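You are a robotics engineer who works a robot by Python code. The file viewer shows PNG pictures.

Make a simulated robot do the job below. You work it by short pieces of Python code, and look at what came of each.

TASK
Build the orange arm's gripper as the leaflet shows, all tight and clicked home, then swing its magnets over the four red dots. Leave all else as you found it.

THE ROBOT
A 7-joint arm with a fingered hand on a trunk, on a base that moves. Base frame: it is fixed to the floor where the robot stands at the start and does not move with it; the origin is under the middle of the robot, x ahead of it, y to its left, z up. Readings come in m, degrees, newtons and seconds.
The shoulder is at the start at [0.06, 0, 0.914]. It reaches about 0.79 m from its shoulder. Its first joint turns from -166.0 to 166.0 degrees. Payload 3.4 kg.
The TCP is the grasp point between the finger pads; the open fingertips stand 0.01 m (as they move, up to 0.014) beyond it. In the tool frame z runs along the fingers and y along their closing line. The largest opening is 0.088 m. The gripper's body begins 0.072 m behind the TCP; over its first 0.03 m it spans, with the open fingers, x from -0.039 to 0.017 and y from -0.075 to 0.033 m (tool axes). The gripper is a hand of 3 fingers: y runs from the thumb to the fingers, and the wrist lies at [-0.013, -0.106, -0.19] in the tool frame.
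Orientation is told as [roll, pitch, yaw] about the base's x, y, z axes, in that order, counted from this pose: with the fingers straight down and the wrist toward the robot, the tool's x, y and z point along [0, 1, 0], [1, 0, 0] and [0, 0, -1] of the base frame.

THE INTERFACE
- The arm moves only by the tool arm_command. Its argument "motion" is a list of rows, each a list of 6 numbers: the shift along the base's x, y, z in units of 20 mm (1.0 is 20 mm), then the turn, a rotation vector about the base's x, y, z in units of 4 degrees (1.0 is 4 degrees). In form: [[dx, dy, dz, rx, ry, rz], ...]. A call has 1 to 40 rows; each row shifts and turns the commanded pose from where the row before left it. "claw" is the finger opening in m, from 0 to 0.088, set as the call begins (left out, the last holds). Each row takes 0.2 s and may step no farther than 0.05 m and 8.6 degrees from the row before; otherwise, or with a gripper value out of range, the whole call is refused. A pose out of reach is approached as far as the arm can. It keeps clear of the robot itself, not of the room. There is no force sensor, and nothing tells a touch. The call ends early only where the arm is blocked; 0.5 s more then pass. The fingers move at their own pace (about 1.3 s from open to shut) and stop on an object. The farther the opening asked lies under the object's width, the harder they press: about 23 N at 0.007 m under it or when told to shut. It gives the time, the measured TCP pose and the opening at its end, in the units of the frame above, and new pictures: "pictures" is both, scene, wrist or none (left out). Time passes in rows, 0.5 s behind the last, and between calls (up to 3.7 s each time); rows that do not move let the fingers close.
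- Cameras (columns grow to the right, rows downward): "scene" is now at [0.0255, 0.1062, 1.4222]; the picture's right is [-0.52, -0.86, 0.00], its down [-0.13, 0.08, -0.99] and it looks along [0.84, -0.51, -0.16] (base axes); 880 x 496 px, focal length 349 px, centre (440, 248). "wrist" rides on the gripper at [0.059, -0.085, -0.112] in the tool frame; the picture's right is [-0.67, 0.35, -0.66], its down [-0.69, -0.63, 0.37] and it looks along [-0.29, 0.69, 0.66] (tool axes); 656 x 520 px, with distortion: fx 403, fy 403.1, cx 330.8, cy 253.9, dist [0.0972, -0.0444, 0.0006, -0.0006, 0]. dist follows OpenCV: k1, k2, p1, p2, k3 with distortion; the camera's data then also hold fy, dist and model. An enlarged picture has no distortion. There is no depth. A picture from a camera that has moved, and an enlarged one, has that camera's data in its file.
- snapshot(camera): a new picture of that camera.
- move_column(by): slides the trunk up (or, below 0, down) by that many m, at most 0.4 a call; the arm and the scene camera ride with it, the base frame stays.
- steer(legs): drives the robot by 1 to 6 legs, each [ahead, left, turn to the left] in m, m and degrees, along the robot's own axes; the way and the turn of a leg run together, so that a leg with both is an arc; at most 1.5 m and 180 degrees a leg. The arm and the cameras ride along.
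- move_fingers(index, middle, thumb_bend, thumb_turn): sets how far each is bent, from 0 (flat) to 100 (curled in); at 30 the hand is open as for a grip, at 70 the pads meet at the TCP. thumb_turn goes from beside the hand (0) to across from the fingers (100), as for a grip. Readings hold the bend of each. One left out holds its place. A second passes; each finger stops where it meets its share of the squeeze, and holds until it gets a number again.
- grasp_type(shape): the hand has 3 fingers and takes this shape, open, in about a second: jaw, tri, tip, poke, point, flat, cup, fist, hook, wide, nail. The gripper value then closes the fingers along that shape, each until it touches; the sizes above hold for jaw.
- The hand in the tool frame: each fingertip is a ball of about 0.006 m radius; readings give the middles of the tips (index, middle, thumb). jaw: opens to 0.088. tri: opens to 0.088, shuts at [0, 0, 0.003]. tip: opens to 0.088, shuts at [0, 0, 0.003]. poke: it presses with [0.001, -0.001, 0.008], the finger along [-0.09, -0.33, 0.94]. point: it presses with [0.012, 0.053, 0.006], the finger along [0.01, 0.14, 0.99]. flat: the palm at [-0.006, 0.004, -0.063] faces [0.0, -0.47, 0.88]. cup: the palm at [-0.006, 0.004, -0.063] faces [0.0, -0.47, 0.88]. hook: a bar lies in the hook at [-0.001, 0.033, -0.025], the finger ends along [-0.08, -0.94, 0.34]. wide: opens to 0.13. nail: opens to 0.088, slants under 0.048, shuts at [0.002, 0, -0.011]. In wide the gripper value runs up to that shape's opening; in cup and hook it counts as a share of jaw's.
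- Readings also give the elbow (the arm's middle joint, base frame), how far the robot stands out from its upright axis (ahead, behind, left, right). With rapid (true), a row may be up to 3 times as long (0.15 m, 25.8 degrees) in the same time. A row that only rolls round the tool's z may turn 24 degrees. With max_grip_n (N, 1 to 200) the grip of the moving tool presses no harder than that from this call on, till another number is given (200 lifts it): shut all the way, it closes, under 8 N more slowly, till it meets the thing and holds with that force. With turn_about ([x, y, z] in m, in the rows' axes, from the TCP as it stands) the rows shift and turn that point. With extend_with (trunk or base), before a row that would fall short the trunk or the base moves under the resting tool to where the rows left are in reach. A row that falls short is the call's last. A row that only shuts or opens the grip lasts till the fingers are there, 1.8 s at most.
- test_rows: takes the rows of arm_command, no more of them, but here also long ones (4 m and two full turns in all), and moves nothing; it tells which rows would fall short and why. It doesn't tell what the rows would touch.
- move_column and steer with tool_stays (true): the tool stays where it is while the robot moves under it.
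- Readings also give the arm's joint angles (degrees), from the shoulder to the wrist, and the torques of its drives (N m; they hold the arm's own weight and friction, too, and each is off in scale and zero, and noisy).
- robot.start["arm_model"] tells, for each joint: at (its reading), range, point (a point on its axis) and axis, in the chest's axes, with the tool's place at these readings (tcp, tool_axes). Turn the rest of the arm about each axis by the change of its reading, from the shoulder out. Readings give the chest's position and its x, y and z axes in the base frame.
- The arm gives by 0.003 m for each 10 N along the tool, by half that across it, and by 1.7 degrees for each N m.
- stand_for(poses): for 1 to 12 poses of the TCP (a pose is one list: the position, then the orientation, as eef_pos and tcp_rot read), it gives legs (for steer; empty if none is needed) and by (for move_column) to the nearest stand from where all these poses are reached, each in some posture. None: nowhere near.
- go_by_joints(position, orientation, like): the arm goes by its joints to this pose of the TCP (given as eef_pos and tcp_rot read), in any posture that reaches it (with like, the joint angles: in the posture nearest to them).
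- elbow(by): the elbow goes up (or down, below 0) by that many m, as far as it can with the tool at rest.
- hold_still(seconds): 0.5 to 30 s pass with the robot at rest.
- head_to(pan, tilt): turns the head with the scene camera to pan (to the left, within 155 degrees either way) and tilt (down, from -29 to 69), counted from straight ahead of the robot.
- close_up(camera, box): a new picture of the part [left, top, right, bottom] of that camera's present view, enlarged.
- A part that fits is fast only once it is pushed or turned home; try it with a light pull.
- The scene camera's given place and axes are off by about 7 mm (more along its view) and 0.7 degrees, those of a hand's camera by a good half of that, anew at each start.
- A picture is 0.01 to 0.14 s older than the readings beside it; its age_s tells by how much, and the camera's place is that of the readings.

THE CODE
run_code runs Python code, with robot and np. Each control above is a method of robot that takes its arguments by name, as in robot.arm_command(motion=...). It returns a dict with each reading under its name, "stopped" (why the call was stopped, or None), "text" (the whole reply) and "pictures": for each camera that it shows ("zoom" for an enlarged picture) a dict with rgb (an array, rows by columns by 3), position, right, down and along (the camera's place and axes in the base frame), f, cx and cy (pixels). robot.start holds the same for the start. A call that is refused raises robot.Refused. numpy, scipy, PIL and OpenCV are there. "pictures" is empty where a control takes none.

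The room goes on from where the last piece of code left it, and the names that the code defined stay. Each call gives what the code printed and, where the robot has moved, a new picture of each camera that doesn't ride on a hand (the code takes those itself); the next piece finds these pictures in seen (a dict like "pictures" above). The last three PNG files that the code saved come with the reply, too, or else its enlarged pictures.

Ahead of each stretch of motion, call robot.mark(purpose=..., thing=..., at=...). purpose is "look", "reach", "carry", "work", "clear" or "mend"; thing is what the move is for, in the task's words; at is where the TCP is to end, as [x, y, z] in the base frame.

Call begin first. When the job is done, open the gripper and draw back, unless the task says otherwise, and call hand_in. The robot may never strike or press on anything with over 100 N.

Request:
begin()

```text
The code runs in /workdir/runs/start0.
time_s: 0.0
eef_pos: [0.3789, -0.1287, 1.2305]
tcp_rot: [0.0, 0.0, 0.0]
finger_gap: 0.0876
shape: jaw
bend: [30.0, 30.0, 30.0, 97.0]
fingertips: [[0.0046, 0.0494, 0.0017], [-0.0094, 0.0501, 0.0038], [0.0007, -0.0503, 0.0016]]
joint angles: [16.2, 11.3, -28.2, 30.6, 30.7, 107.1, -24.8]
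joint torques: [1.01, -5.75, -0.53, -3.32, 0.18, -0.45, 0.2]
elbow: [0.1344, -0.038, 1.1613]
trunk travel left (down, up): [-0.387, 0.203]
robot x, y, heading: [-0.0036, -0.002, 0.1]
stands out: [0.445, 0.245, 0.242, 0.236]
chest position: [-0.0005, 0.0018, 0.9132]
chest axes: [[1.0, 0.0, 0.0005], [0.0, 1.0, -0.0003], [-0.0005, 0.0003, 1.0]]
head pan, tilt: [-31.2, 9.0]
at 0 s; pictures: scene
```

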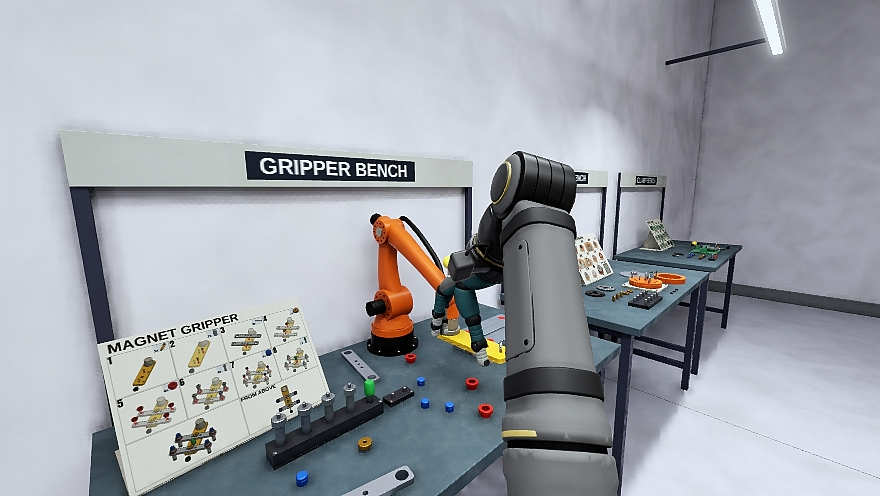

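```python
print(robot.start.keys())
print({k:v for k,v in robot.start.items() if k not in ('pictures','text')})
r=robot.close_up(camera='scene', box=[90,290,340,496])
print(r.keys())
z=r['pictures']['zoom']
print({k:v for k,v in z.items() if k!='rgb'}, z['rgb'].shape)
```

```text
dict_keys(['stopped', 'text', 'time_s', 'eef_pos', 'tcp_rot', 'finger_gap', 'shape', 'bend', 'fingertips', 'joint angles', 'joint torques', 'elbow', 'trunk travel left (down, up)', 'robot x, y, heading', 'stands out', 'chest position', 'chest axes', 'head pan, tilt', 'pictures', 'arm_model'])
{'stopped': None, 'time_s': 0.0, 'eef_pos': [0.3789, -0.1287, 1.2305], 'tcp_rot': [0.0, 0.0, 0.0], 'finger_gap': 0.0876, 'shape': 'jaw', 'bend': [30.0, 30.0, 30.0, 97.0], 'fingertips': [[0.0046, 0.0494, 0.0017], [-0.0094, 0.0501, 0.0038], [0.0007, -0.0503, 0.0016]], 'joint angles': [16.2, 11.3, -28.2, 30.6, 30.7, 107.1, -24.8], 'joint torques': [1.01, -5.75, -0.53, -3.32, 0.18, -0.45, 0.2], 'elbow': [0.1344, -0.038, 1.1613], 'trunk travel left (down, up)': [-0.387, 0.203], 'robot x, y, heading': [-0.0036, -0.002, 0.1], 'stands out': [0.445, 0.245, 0.242, 0.236], 'chest position': [-0.0005, 0.0018, 0.9132], 'chest axes': [[1.0, 0.0, 0.0005], [0.0, 1.0, -0.0003], [-0.0005, 0.0003, 1.0]], 'head pan, tilt': [-31.2, 9.0], 'arm_model': {'at': [16.19, 11.26, -28.18, 30.61, 30.75, 107.05, -24.79], 'range': [[-164.0, 164.0], [-84.0, 118.0], [-147.0, 147.0], [2.0, 147.0], [-164.0, 164.0], [-115.0, 115.0], [-172.0, 172.0]], 'point': [[0.0604, -0.0002, -0.1532], [0.0605, -0.0003, 0.0003], [0.0751, -0.0046, 0.0769], [0.1333, -0.0383, 0.2498], [0.1674, -0.0586, 0.3471], [0.2767, -0.1433, 0.5068], [0.3188, -0.1433, 0.4509]], 'axis': [[-0.0005, 0.0003, -1.0], [0.2788, 0.9604, 0.0002], [0.188, -0.0547, 0.9807], [0.6904, 0.7175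, -0.0923], [0.5175, -0.4007, 0.7561], [0.3349, 0.9079, 0.2519], [0.601, 0.0, -0.7992]], 'slides': [False, False, False, False, False, False, False], 'tcp': [0.3825, -0.1306, 0.3169], 'tool_axes': [[-0.0002, 1.0, -0.0002], [1.0, 0.0002, -0.001], [-0.001, -0.0002, -1.0]]}}
dict_keys(['stopped', 'text', '2.41 times; it has an f, cx and cy of its own', 'pictures'])
{'position': array([0.0255, 0.1062, 1.4222]), 'right': array([-0.5183, -0.8552,  0.    ]), 'down': array([-0.1326,  0.0804, -0.9879]), 'along': array([ 0.8448, -0.5121, -0.1551]), 'f': 839.8, 'cx': 981.7, 'cy': -101.1, 'age_s': 0.037} (496, 880, 3)
at 0 s; pictures: 002_zoom.png
```

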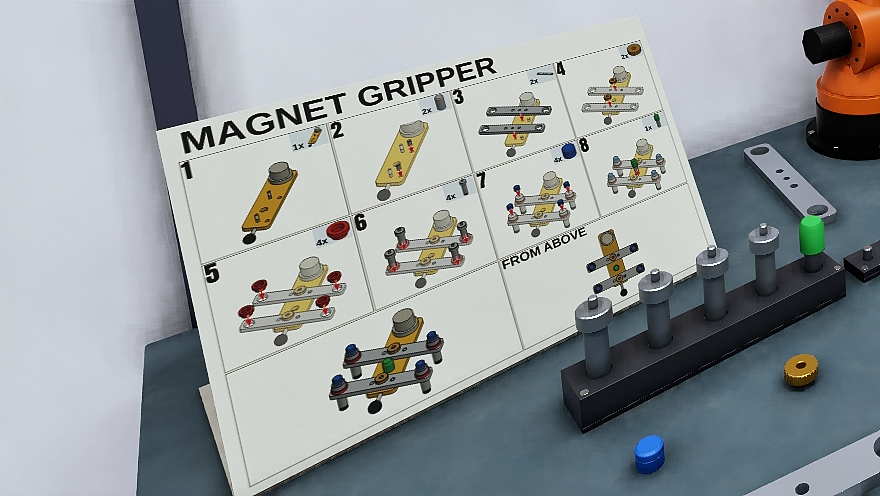

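```python
from PIL import Image
import cv2
def zoom(box,name,cam='scene',scale=1):
    r=robot.close_up(camera=cam, box=[float(b) for b in box])
    z=r['pictures']['zoom']
    im=Image.fromarray(z['rgb'])
    if scale!=1: im=im.resize((int(im.width*scale),int(im.height*scale)),Image.LANCZOS)
    if name: im.save(name)
    return z
zoom([100,335,215,400],'a.png',scale=1.6)
zoom([200,305,315,370],'b.png',scale=1.6)
zoom([110,385,235,455],'c.png',scale=1.6)
```

```text
at 0 s; pictures: a.png, b.png, c.png
```

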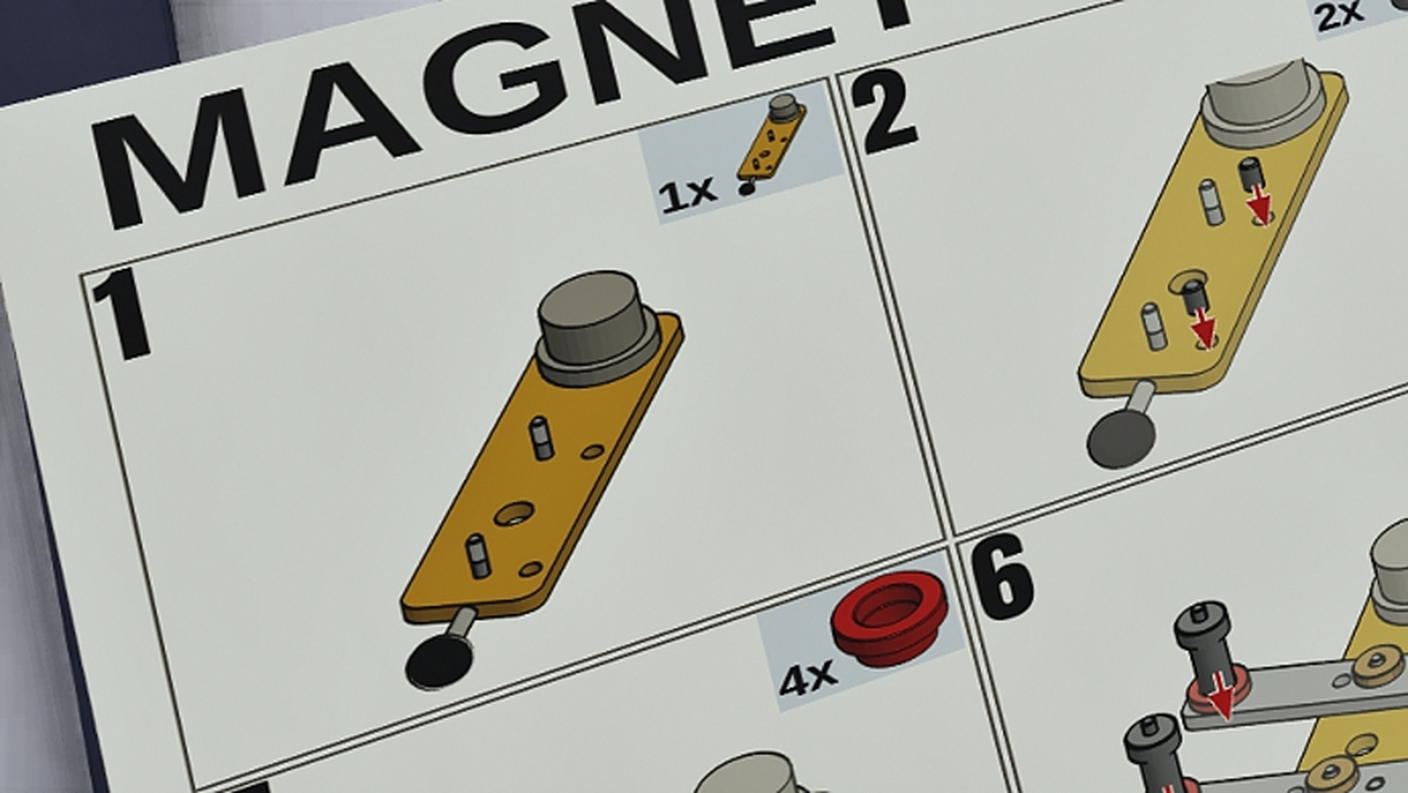

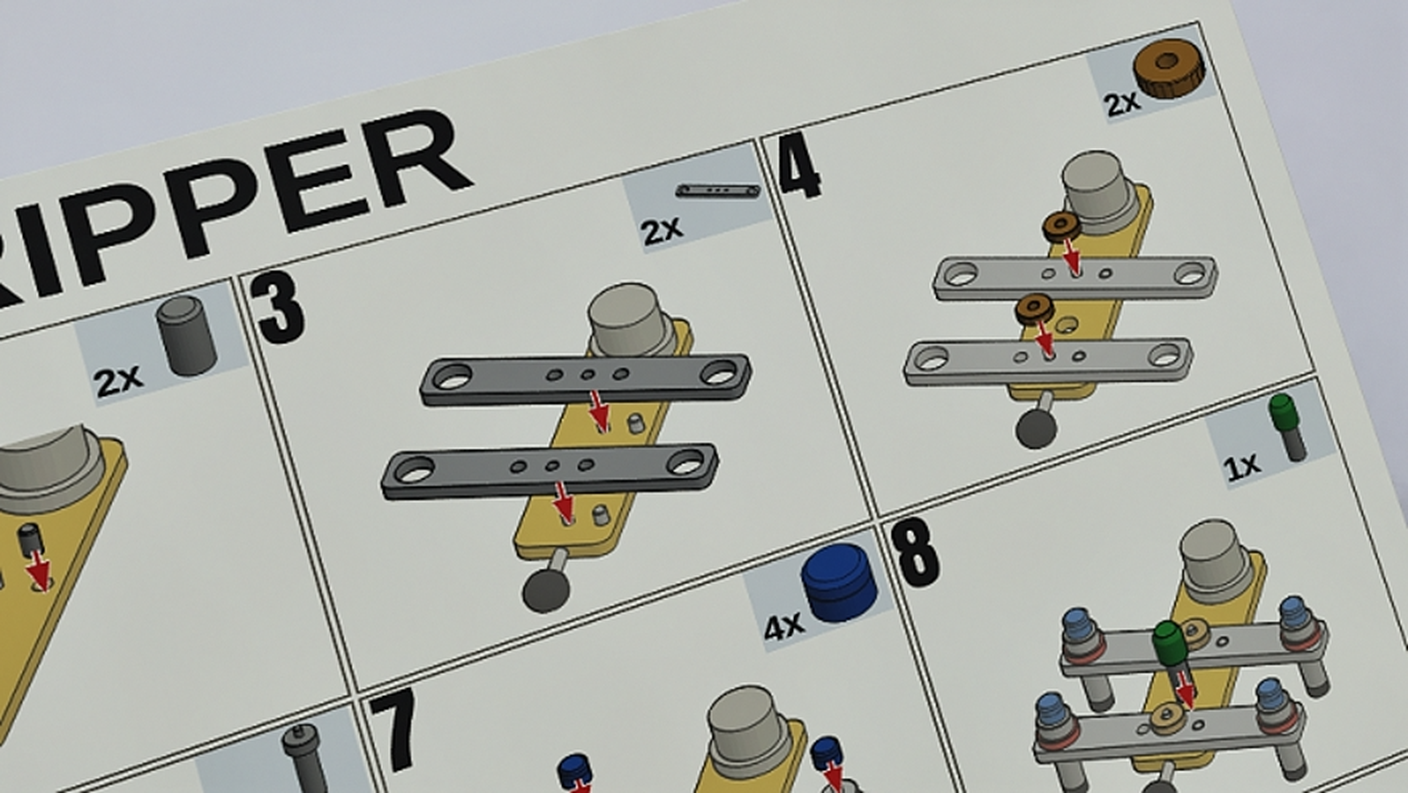

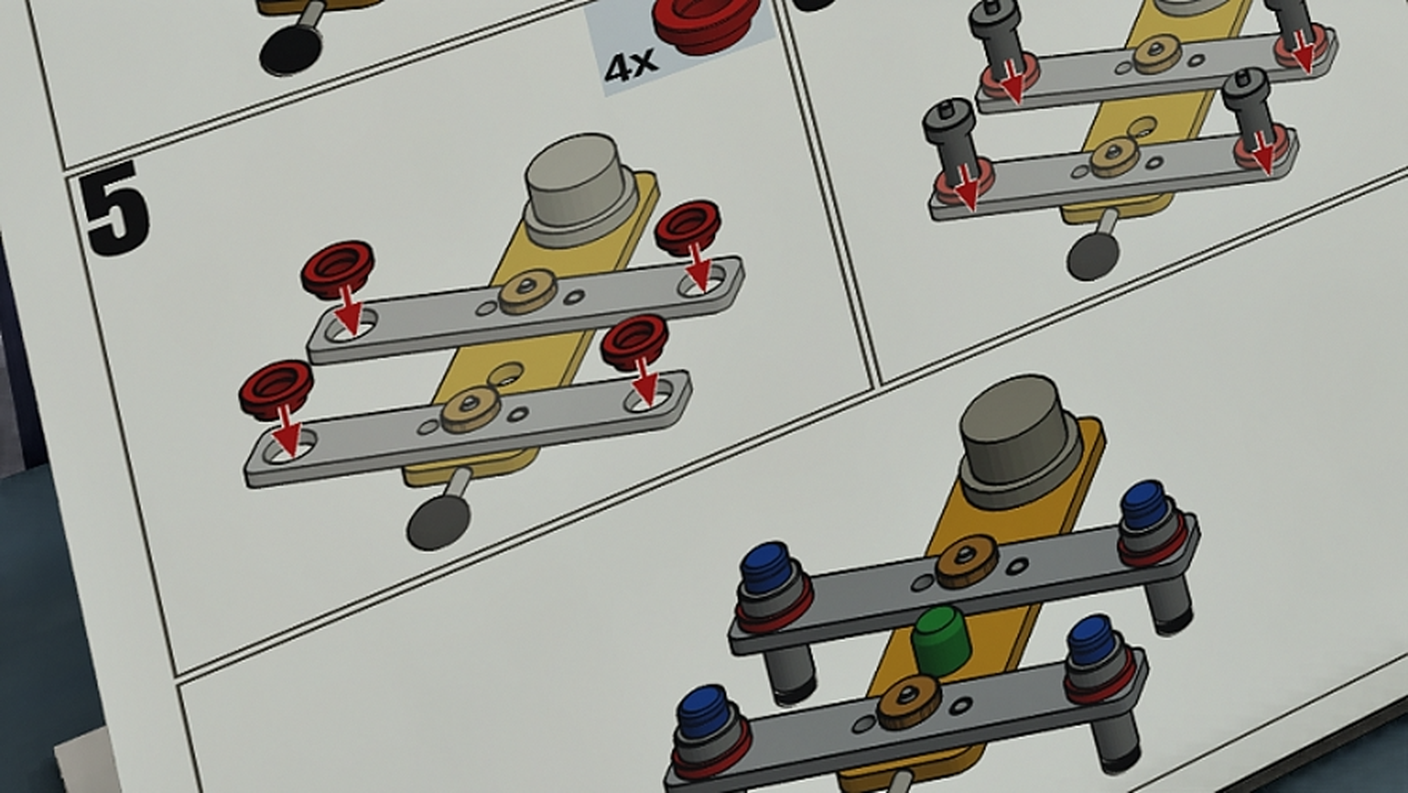

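```python
zoom([215,345,330,410],'a.png',scale=1.6)
zoom([150,405,265,470],'b.png',scale=1.6)
zoom([260,330,560,496],'c.png',scale=1.6)
```

```text
at 0 s; pictures: a.png, b.png, c.png
```

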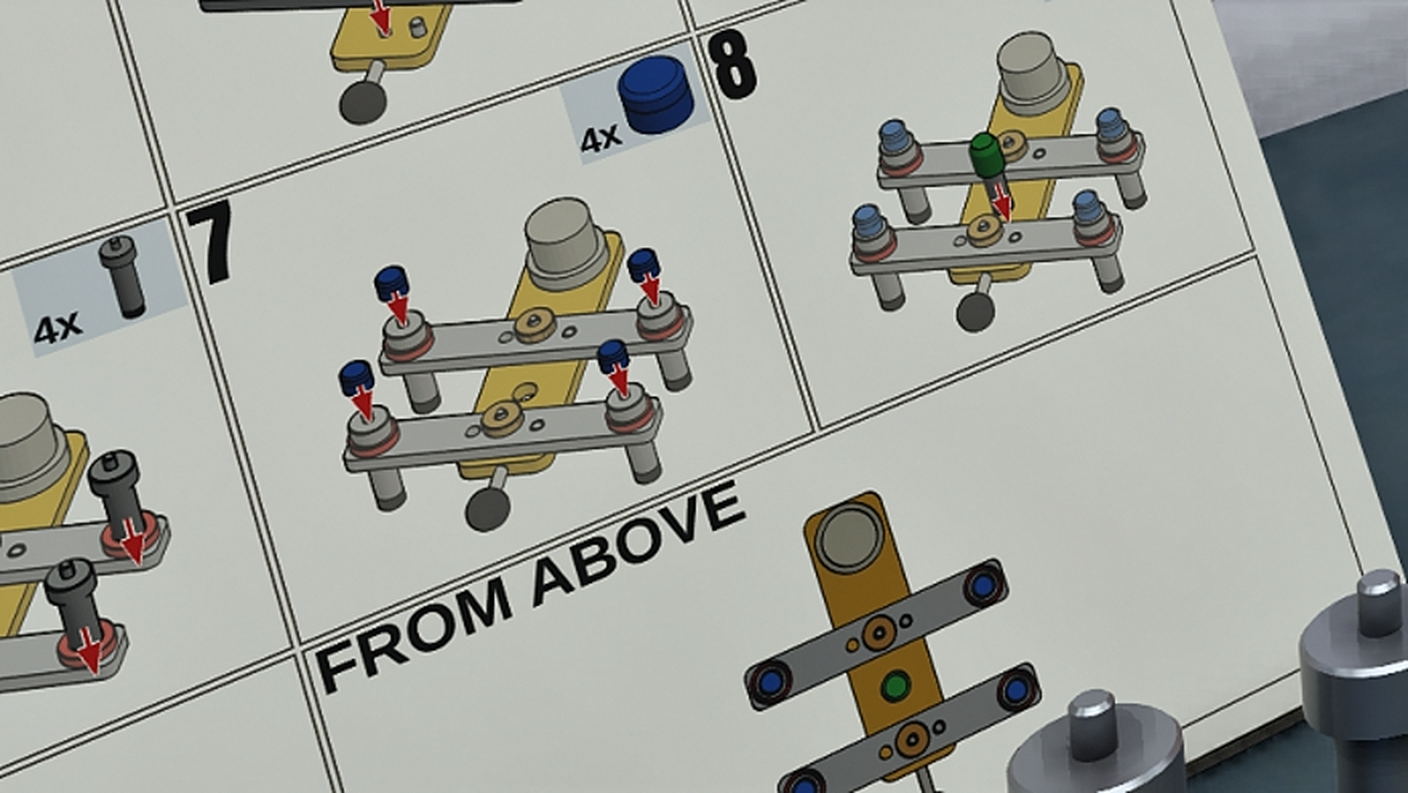

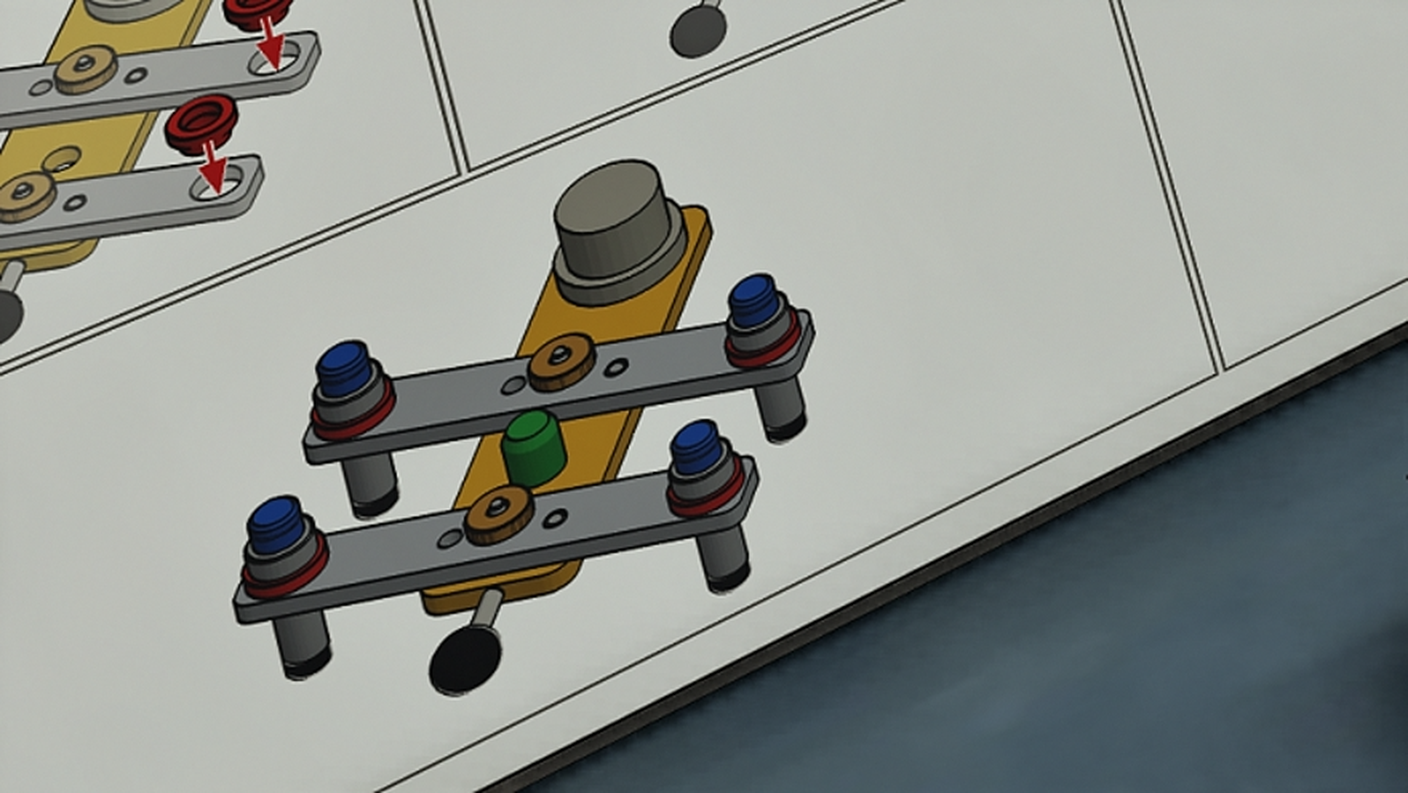

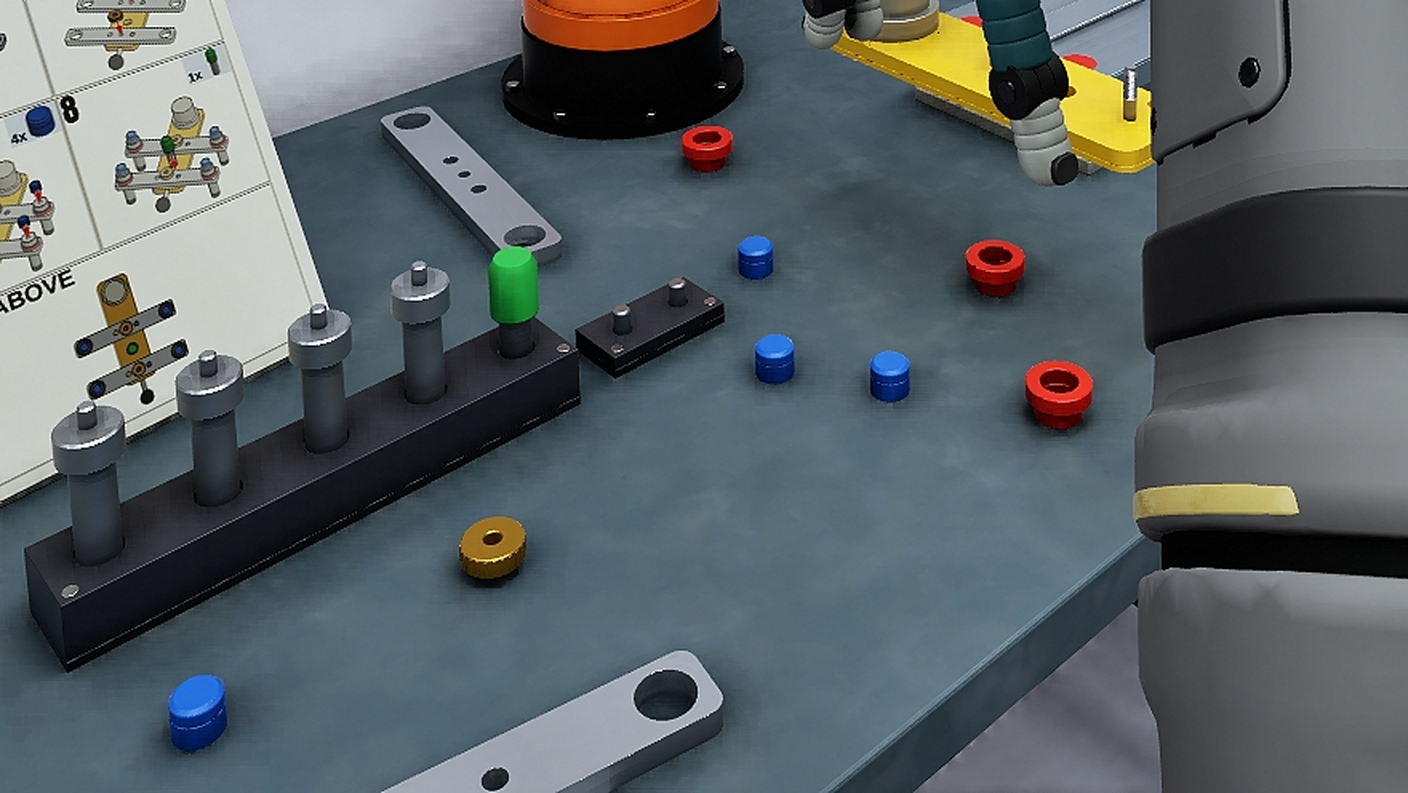

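```python
S0=robot.snapshot(camera='scene')['pictures']['scene']
W0=robot.snapshot(camera='wrist')['pictures']['wrist']
Image.fromarray(W0['rgb']).save('a.png')
print({k:v for k,v in W0.items() if k!='rgb'})
robot.mark(purpose='look',thing='gripper bench',at=[0.379,-0.129,1.23])
r=robot.head_to(pan=-10,tilt=38)
print(r['text'])
S1=r['pictures']['scene']
print({k:v for k,v in S1.items() if k!='rgb'})
```

```text
{'position': array([ 0.2954, -0.0711,  1.3428]), 'right': array([ 0.349 , -0.6694,  0.6558]), 'down': array([-0.6293, -0.686 , -0.3653]), 'along': array([ 0.6943, -0.2852, -0.6607]), 'f': 403.0, 'cx': 330.8, 'cy': 253.9, 'fy': 403.1, 'dist': array([ 0.0972, -0.0444,  0.0006, -0.0006,  0.    ]), 'model': 'radial', 'age_s': 0.021}
time_s: 1.3
eef_pos: [0.3792, -0.1289, 1.2303]
tcp_rot: [-0.1, 0.0, 0.0]
finger_gap: 0.0876
shape: jaw
bend: [30.0, 30.0, 30.0, 97.0]
fingertips: [[0.0046, 0.0494, 0.0017], [-0.0094, 0.0501, 0.0038], [0.0007, -0.0503, 0.0016]]
joint angles: [16.1, 11.2, -28.2, 30.7, 30.7, 107.0, -24.8]
joint torques: [0.64, -5.67, -0.41, -3.24, 0.18, -0.46, 0.22]
elbow: [0.1344, -0.038, 1.1613]
trunk travel left (down, up): [-0.387, 0.203]
robot x, y, heading: [-0.0036, -0.002, 0.1]
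stands out: [0.445, 0.245, 0.239, 0.236]
chest position: [-0.0005, 0.0018, 0.9132]
chest axes: [[1.0, 0.0, 0.0005], [0.0, 1.0, -0.0003], [-0.0005, 0.0003, 1.0]]
head pan, tilt: [-10.1, 38.1]
{'position': array([0.0306, 0.1422, 1.372 ]), 'right': array([-1.750e-01, -9.846e-01,  2.000e-04]), 'down': array([-0.6065,  0.1076, -0.7877]), 'along': array([ 0.7756, -0.138 , -0.616 ]), 'f': 348.8, 'cx': 440.0, 'cy': 248.0, 'age_s': 0.049}
at 1 s; pictures: scene, a.png
```

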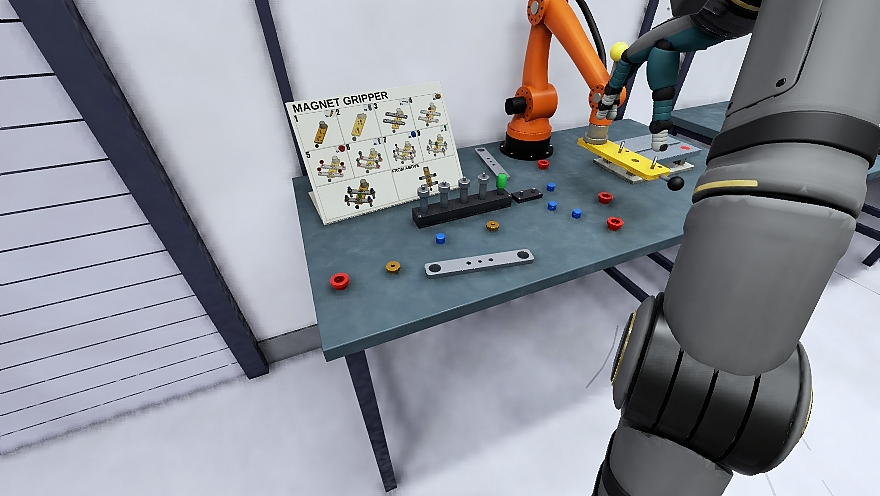

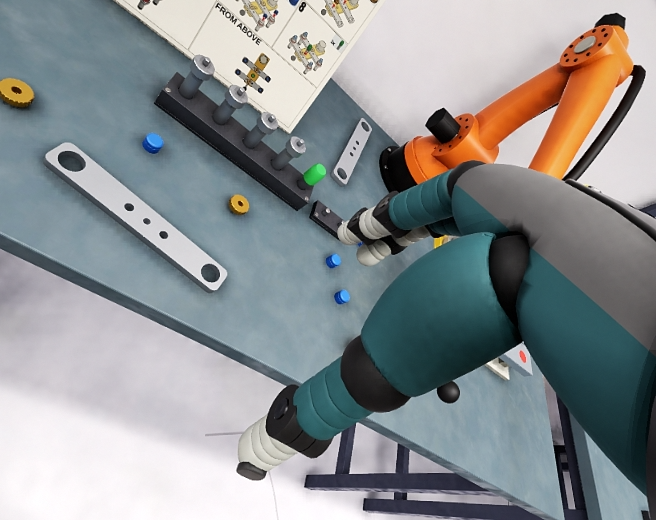

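```python
from scipy.spatial.transform import Rotation as Rot
np.set_printoptions(precision=4,suppress=True,linewidth=160)
def ray(P,u,v):
    if 'dist' in P and P.get('dist') is not None:
        K=np.array([[P['f'],0,P['cx']],[0,P.get('fy',P['f']),P['cy']],[0,0,1.]])
        x,y=cv2.undistortPoints(np.array([[[u,v]]],float),K,np.array(P['dist']))[0,0]
    else:
        x=(u-P['cx'])/P['f']; y=(v-P['cy'])/P['f']
    d=x*np.array(P['right'])+y*np.array(P['down'])+np.array(P['along'])
    return np.array(P['position']),d/np.linalg.norm(d)
def proj(P,X):
    X=np.atleast_2d(X)-np.array(P['position'])
    c=np.stack([X@P['right'],X@P['down'],X@P['along']],1)
    x=c[:,0]/c[:,2];y=c[:,1]/c[:,2]
    if 'dist' in P and P.get('dist') is not None:
        k1,k2,p1,p2,k3=P['dist']; r2=x*x+y*y; s=1+k1*r2+k2*r2**2+k3*r2**3
        x,y=x*s+2*p1*x*y+p2*(r2+2*x*x), y*s+p1*(r2+2*y*y)+2*p2*x*y
    return np.stack([x*P['f']+P['cx'],y*P.get('fy',P['f'])+P['cy']],1)
def onz(P,u,v,z):
    o,d=ray(P,u,v); return o+d*(z-o[2])/d[2]
def tri(obs):
    A=np.zeros((3,3));b=np.zeros(3);rs=[]
    for P,u,v in obs:
        o,d=ray(P,u,v);M=np.eye(3)-np.outer(d,d);A+=M;b+=M@o;rs.append((o,M))
    X=np.linalg.solve(A,b)
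    return X,[float(np.linalg.norm(M@(X-o))) for o,M in rs]
print(tri([(S1,492,225),(W0,239,204)]))
print(tri([(S1,393,265),(W0,16,92)]))
print(tri([(S1,435,268),(W0,71,161)]))
print(tri([(S1,524,255),(W0,210,273)]))
print(tri([(S1,552,204),(W0,334,260)]))
print(tri([(S1,676,183),(W0,448,392)]))
zoom([480,90,720,225],'a.png',scale=1.6)
zoom([310,160,560,300],'b.png',scale=1.6)
zoom([560,110,720,200],'c.png',scale=1.6)
```

```text
(array([ 0.6943, -0.1011,  0.9   ]), [0.0023951519986745787, 0.0023951519986745986])
(array([0.5977, 0.1424, 0.8903]), [0.0005445555449925674, 0.000544555544992596])
(array([0.5764, 0.0576, 0.8893]), [0.002632768547764681, 0.0026327685477647335])
(array([ 0.577, -0.135,  0.898]), [0.005220197855492629, 0.005220197855492644])
(array([ 0.7316, -0.2657,  0.9198]), [0.0037906737059171165, 0.0037906737059170007])
(array([ 0.6029, -0.4579,  1.0246]), [0.008762189765915704, 0.008762189765915645])
at 1 s; pictures: a.png, b.png, c.png
```

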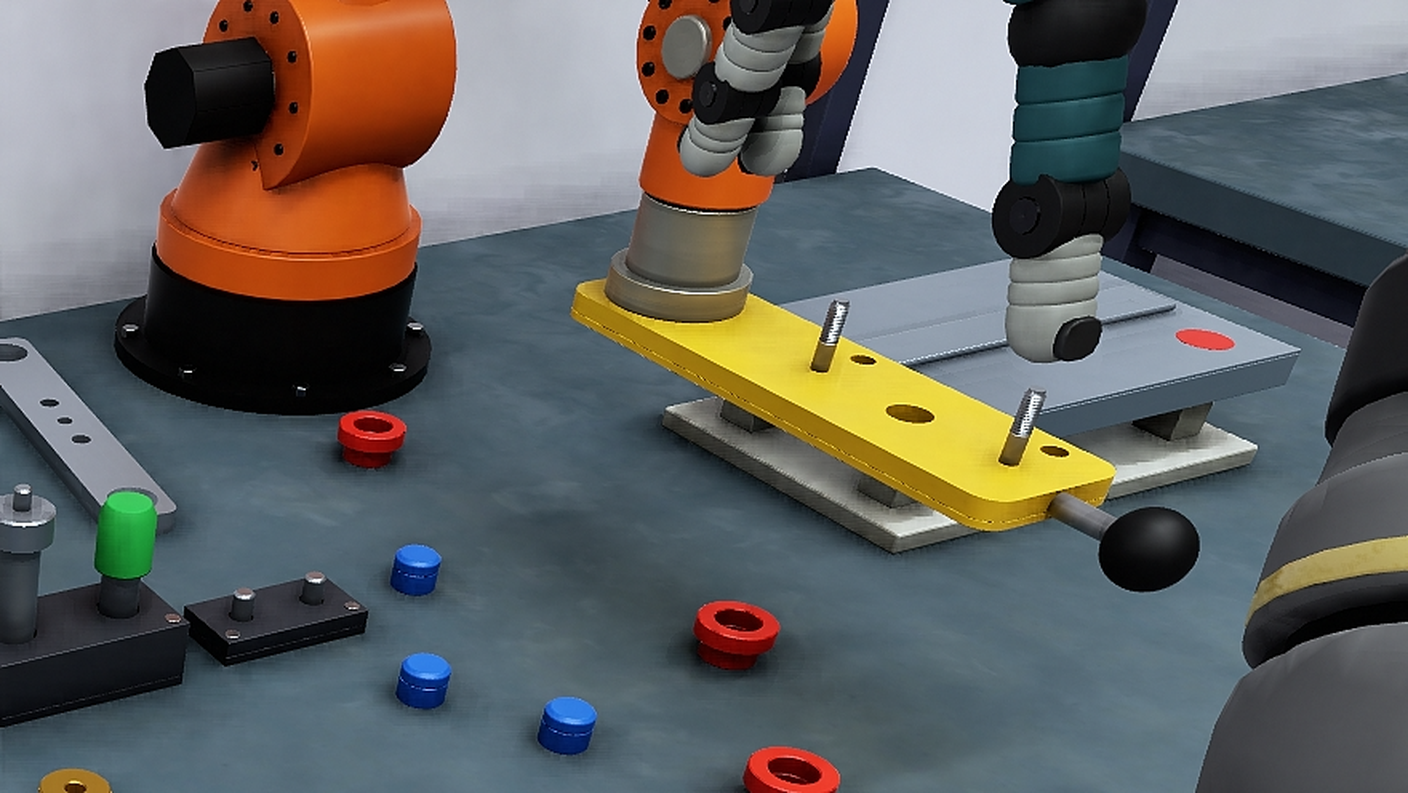

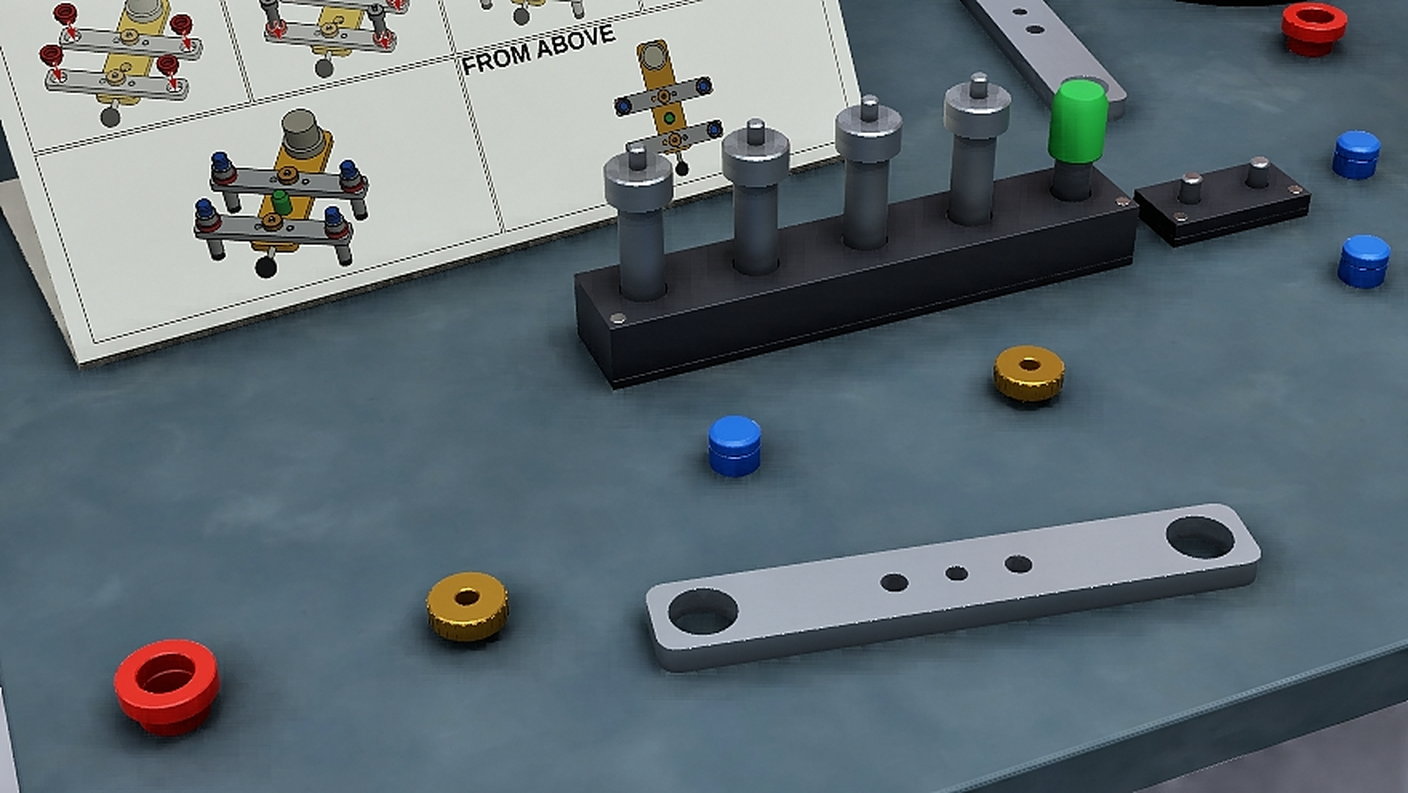

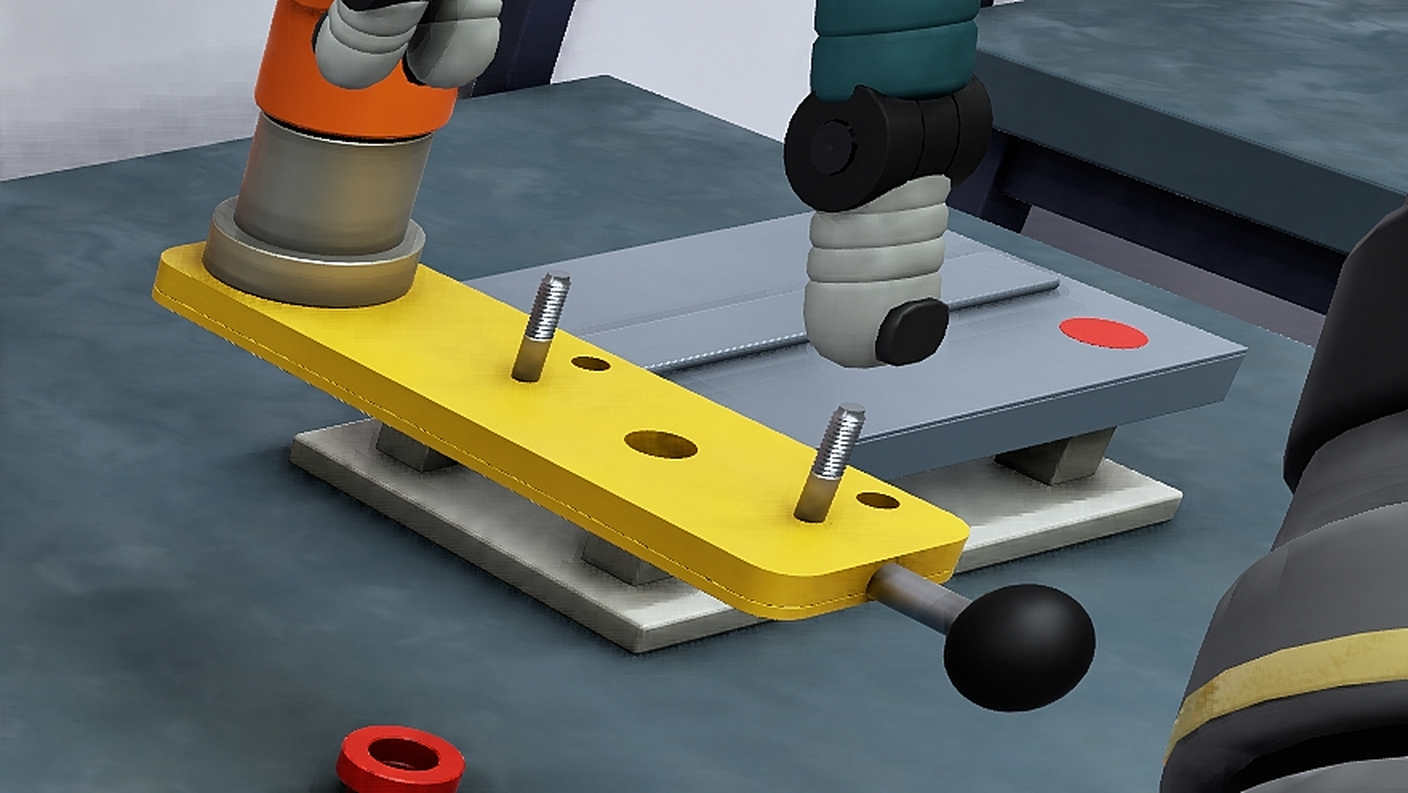

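```python
zt=0.88
pts={'corner FL':(326,350,0),'front edge':(680,237,0),'corner BL':(293,178,0),'redL':(340,278,.018),'nutL':(393,265,.016),'nutR':(492,224,.016),'capL':(440,236,.02),
'bar1a':(435,268,.012),'bar1b':(524,255,.012),'cap2':(552,204,.02),'cap3':(577,212,.02),'cap4':(551,186,.02),'red2':(615,222,.018),'red3':(605,196,.018),'red4':(543,162,.018),
'dowel1':(521,192,.025),'dowel2':(534,189,.025),'green':(502,175,.09),'m1':(423,188,.1),'m4':(484,174,.1),'bar2a':(481,149,.012),'bar2b':(502,175,.012),'armbase':(526,150,0),'fixture':(632,184,0),'fixtureR':(694,167,0)}
for k,(u,v,h) in pts.items(): print(k,onz(S1,u,v,zt+h))
# plate via S0,S1
print(tri([(S0,500,349),(S1,654,168)]))
for zz in (0.98,1.0,1.02):
    print(zz,onz(S1,620,153,zz),onz(S1,652,169,zz),onz(S1,595,141,zz),onz(S1,676,183,zz-0.007))
print(onz(S1,685,148,0.93))
print(robot.start['arm_model'])
```

```text
corner FL [0.4116 0.2673 0.88  ]
front edge [ 0.5919 -0.5395  0.88  ]
corner BL [1.0738 0.4165 0.88  ]
redL [0.5668 0.2486 0.898 ]
nutL [0.5904 0.1421 0.896 ]
nutR [ 0.701  -0.1054  0.896 ]
capL [0.669  0.0286 0.9   ]
bar1a [0.5702 0.0567 0.892 ]
bar1b [ 0.5786 -0.1412  0.892 ]
cap2 [ 0.7578 -0.2852  0.9   ]
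cap3 [ 0.7099 -0.3309  0.9   ]
cap4 [ 0.8515 -0.3244  0.9   ]
red2 [ 0.6542 -0.4023  0.898 ]
red3 [ 0.7754 -0.4472  0.898 ]
red4 [ 1.0123 -0.3695  0.898 ]
dowel1 [ 0.8247 -0.2241  0.905 ]
dowel2 [ 0.8346 -0.2656  0.905 ]
green [ 0.8072 -0.1568  0.97  ]
m1 [0.7554 0.0537 0.98  ]
m4 [ 0.801  -0.1067  0.98  ]
bar2a [ 1.1647 -0.2055  0.892 ]
bar2b [ 0.9578 -0.2148  0.892 ]
armbase [ 1.1562 -0.3702  0.88  ]
fixture [ 0.8558 -0.5882  0.88  ]
fixtureR [ 0.9273 -0.8578  0.88  ]
(array([ 0.6583, -0.4544,  1.0333]), [0.00037686764831117473, 0.00037686764831115527])
0.98 [ 0.8613 -0.5175  0.98  ] [ 0.7534 -0.5395  0.98  ] [ 0.9564 -0.4952  0.98  ] [ 0.6858 -0.5589  0.973 ]
1.0 [ 0.8189 -0.4838  1.    ] [ 0.7165 -0.5047  1.    ] [ 0.9091 -0.4627  1.    ] [ 0.6529 -0.5238  0.993 ]
1.02 [ 0.7765 -0.4502  1.02  ] [ 0.6796 -0.47    1.02  ] [ 0.8619 -0.4301  1.02  ] [ 0.6201 -0.4886  1.013 ]
[ 0.9673 -0.8329  0.93  ]
{'at': [16.19, 11.26, -28.18, 30.61, 30.75, 107.05, -24.79], 'range': [[-164.0, 164.0], [-84.0, 118.0], [-147.0, 147.0], [2.0, 147.0], [-164.0, 164.0], [-115.0, 115.0], [-172.0, 172.0]], 'point': [[0.0604, -0.0002, -0.1532], [0.0605, -0.0003, 0.0003], [0.0751, -0.0046, 0.0769], [0.1333, -0.0383, 0.2498], [0.1674, -0.0586, 0.3471], [0.2767, -0.1433, 0.5068], [0.3188, -0.1433, 0.4509]], 'axis': [[-0.0005, 0.0003, -1.0], [0.2788, 0.9604, 0.0002], [0.188, -0.0547, 0.9807], [0.6904, 0.7175, -0.0923], [0.5175, -0.4007, 0.7561], [0.3349, 0.9079, 0.2519], [0.601, 0.0, -0.7992]], 'slides': [False, False, False, False, False, False, False], 'tcp': [0.3825, -0.1306, 0.3169], 'tool_axes': [[-0.0002, 1.0, -0.0002], [1.0, 0.0002, -0.001], [-0.001, -0.0002, -1.0]]}
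at 1 s; pictures: none, as the robot has not moved
```

```python
import time
robot.mark(purpose='look',thing='room in front of the bench',at=[0.379,-0.129,1.23])
r=robot.head_to(pan=-10,tilt=66)
S2=r['pictures']['scene']
print({k:v for k,v in S2.items() if k!='rgb'})
```

```text
{'position': array([0.0011, 0.1475, 1.3333]), 'right': array([-0.1749, -0.9846,  0.0002]), 'down': array([-0.8993,  0.1597, -0.4072]), 'along': array([ 0.4008, -0.0714, -0.9134]), 'f': 348.8, 'cx': 440.0, 'cy': 248.0, 'age_s': 0.018}
at 3 s; pictures: scene
```

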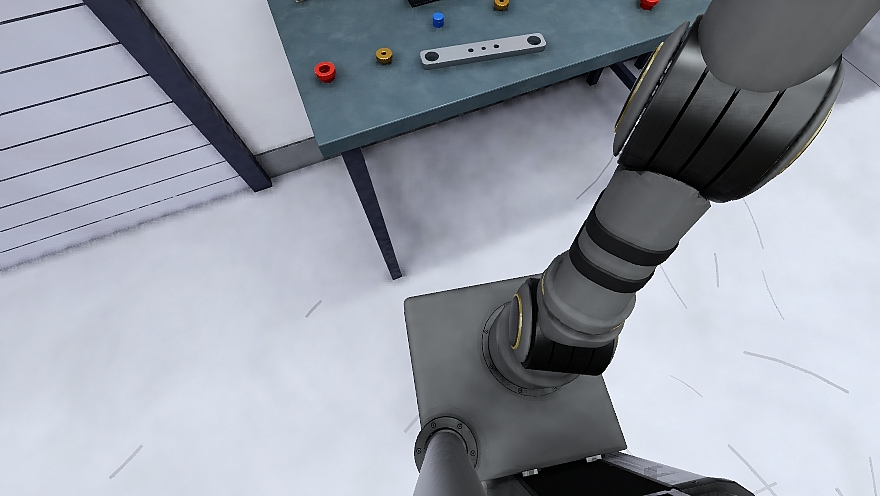

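```python
for zz in (0.70,0.76):
    print(zz,onz(S2,405,298,zz),onz(S2,541,274,zz),onz(S2,627,448,zz),onz(S2,520,392,zz),onz(S2,482,345,zz))
print('leg foot',onz(S2,396,278,0),onz(S1,391,490,0), 'corner',onz(S2,318,146,0.88),onz(S2,660,38,0.88))
AM=robot.start['arm_model']
Q0=np.array(AM['at']);PT=np.array(AM['point']);AX=np.array(AM['axis']);AX/=np.linalg.norm(AX,axis=1)[:,None]
T0=np.array(AM['tcp']);R0=np.array(AM['tool_axes']).T
RNG=np.array(AM['range'])
def fk(q):
    R=np.eye(3);t=np.zeros(3);pts=[];axs=[]
    for i in range(7):
        p=R@PT[i]+t;a=R@AX[i];pts.append(p);axs.append(a)
        Ri=Rot.from_rotvec(a*np.radians(q[i]-Q0[i])).as_matrix()
        R=Ri@R;t=Ri@(t-p)+p
    return R@T0+t,R@R0,np.array(pts),np.array(axs)
for q4 in (2,10,20,30.6,60,90,120,147):
    q=Q0.copy();q[3]=q4;p,R,pp,aa=fk(q);print(q4,np.linalg.norm(pp[5]-pp[1]))
print(fk(np.zeros(7)))
z=zoom([560,0,700,80],None)
```

```text
0.7 [0.1897 0.1803 0.7   ] [ 0.1911 -0.0838  0.7   ] [-0.1141 -0.1329  0.7   ] [-0.0051  0.0121  0.7   ] [0.0811 0.0577 0.7   ]
0.76 [0.1719 0.1772 0.76  ] [ 0.1731 -0.0618  0.76  ] [-0.1032 -0.1063  0.76  ] [-0.0045  0.0249  0.76  ] [0.0735 0.0662 0.76  ]
leg foot [0.4868 0.241  0.    ] [0.4783 0.2307 0.    ] corner [0.4148 0.2766 0.88  ] [ 0.5655 -0.3875  0.88  ]
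2 0.5721351823873863
10 0.5748304440725771
20 0.5742906693445404
30.6 0.5689832978751402
60 0.5293021235993101
90 0.4535085752500507
120 0.3474464228636305
147 0.2327539411671386
(array([0.0904, 0.0121, 0.7867]), array([[-0.    , -0.7983,  0.6023],
       [ 1.    , -0.0003, -0.0003],
       [ 0.0004,  0.6023,  0.7983]]), array([[ 0.0604, -0.0002, -0.1532],
       [ 0.0605, -0.0003,  0.0003],
       [ 0.0605, -0.0004,  0.0784],
       [ 0.0948, -0.0004,  0.2607],
       [ 0.0606, -0.0004,  0.3601],
       [ 0.0607, -0.0005,  0.5713],
       [ 0.0607, -0.0005,  0.6413]]), array([[-0.0005,  0.0003, -1.    ],
       [-0.    ,  1.    ,  0.0004],
       [ 0.0005, -0.0003,  1.    ],
       [-0.0001,  1.    ,  0.0003],
       [ 0.0005, -0.0003,  1.    ],
       [-0.0001,  1.    ,  0.0003],
       [ 0.0005, -0.0003,  1.    ]]))
at 3 s; pictures: 018_zoom.png
```

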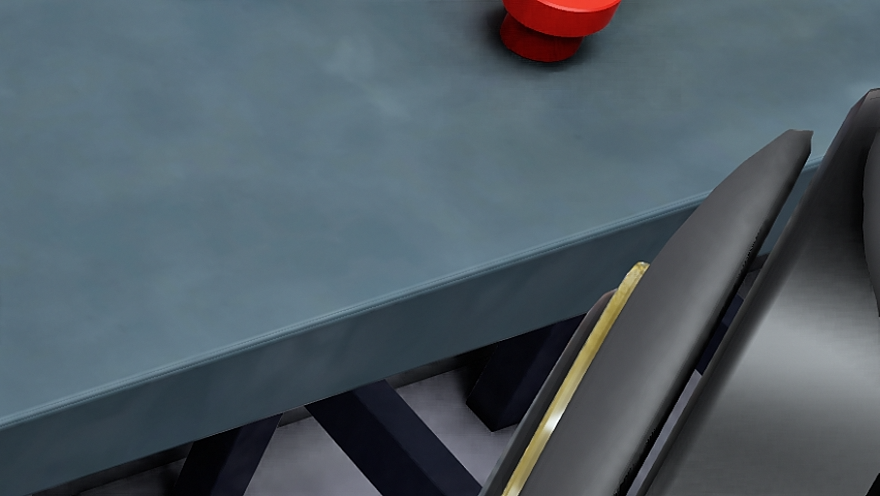

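```python
import pickle,os
def hires(cam,box=None,k=4):
    W,H=(880,496) if cam=='scene' else (656,520)
    if box is None: box=[0,0,W,H]
    l,t,r_,b=box; tw,th=W/k,H/k
    nx=max(1,int(np.ceil((r_-l)/(tw*0.96))));ny=max(1,int(np.ceil((b-t)/(th*0.96))))
    xs=np.linspace(l,max(l,r_-tw),nx) if nx>1 else [(l+r_-tw)/2]
    ys=np.linspace(t,max(t,b-th),ny) if ny>1 else [(t+b-th)/2]
    tiles=[]
    for y in ys:
        for x in xs:
            x=min(max(x,0),W-tw);y=min(max(y,0),H-th)
            tiles.append(robot.close_up(camera=cam,box=[float(x),float(y),float(x+tw),float(y+th)])['pictures']['zoom'])
    return tiles
robot.mark(purpose='look',thing='gripper bench',at=[0.379,-0.129,1.23])
r=robot.head_to(pan=-20,tilt=44)
S3=r['pictures']['scene']
t0=time.time()
T=hires('scene',[300,60,700,260],4)
print(time.time()-t0,[(t['f'],t['cx'],t['cy']) for t in T])
print({k:v for k,v in T[0].items() if k!='rgb'})
w=robot.close_up(camera='wrist',box=[100,100,264,230])['pictures']['zoom']
print({k:v for k,v in w.items() if k!='rgb'},w['rgb'].shape)
Image.fromarray(w['rgb']).save('a.png')
```

```text
4.4036173820495605 [(1395.2, 560.0, 752.0), (1395.2, -160.0, 752.0), (1395.2, 560.0, 448.0), (1395.2, -160.0, 448.0)]
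{'position': array([0.0219, 0.1283, 1.3625]), 'right': array([-0.3427, -0.9394,  0.0001]), 'down': array([-0.6528,  0.2381, -0.7192]), 'along': array([ 0.6756, -0.2466, -0.6948]), 'f': 1395.2, 'cx': 560.0, 'cy': 752.0, 'age_s': 0.05}
{'position': array([ 0.2956, -0.0712,  1.3426]), 'right': array([ 0.3487, -0.6692,  0.6561]), 'down': array([-0.6292, -0.686 , -0.3654]), 'along': array([ 0.6946, -0.2854, -0.6603]), 'f': 1636.8, 'cx': 917.8, 'cy': 615.7, 'age_s': 0.034} (521, 656, 3)
at 4 s; pictures: scene, a.png
```

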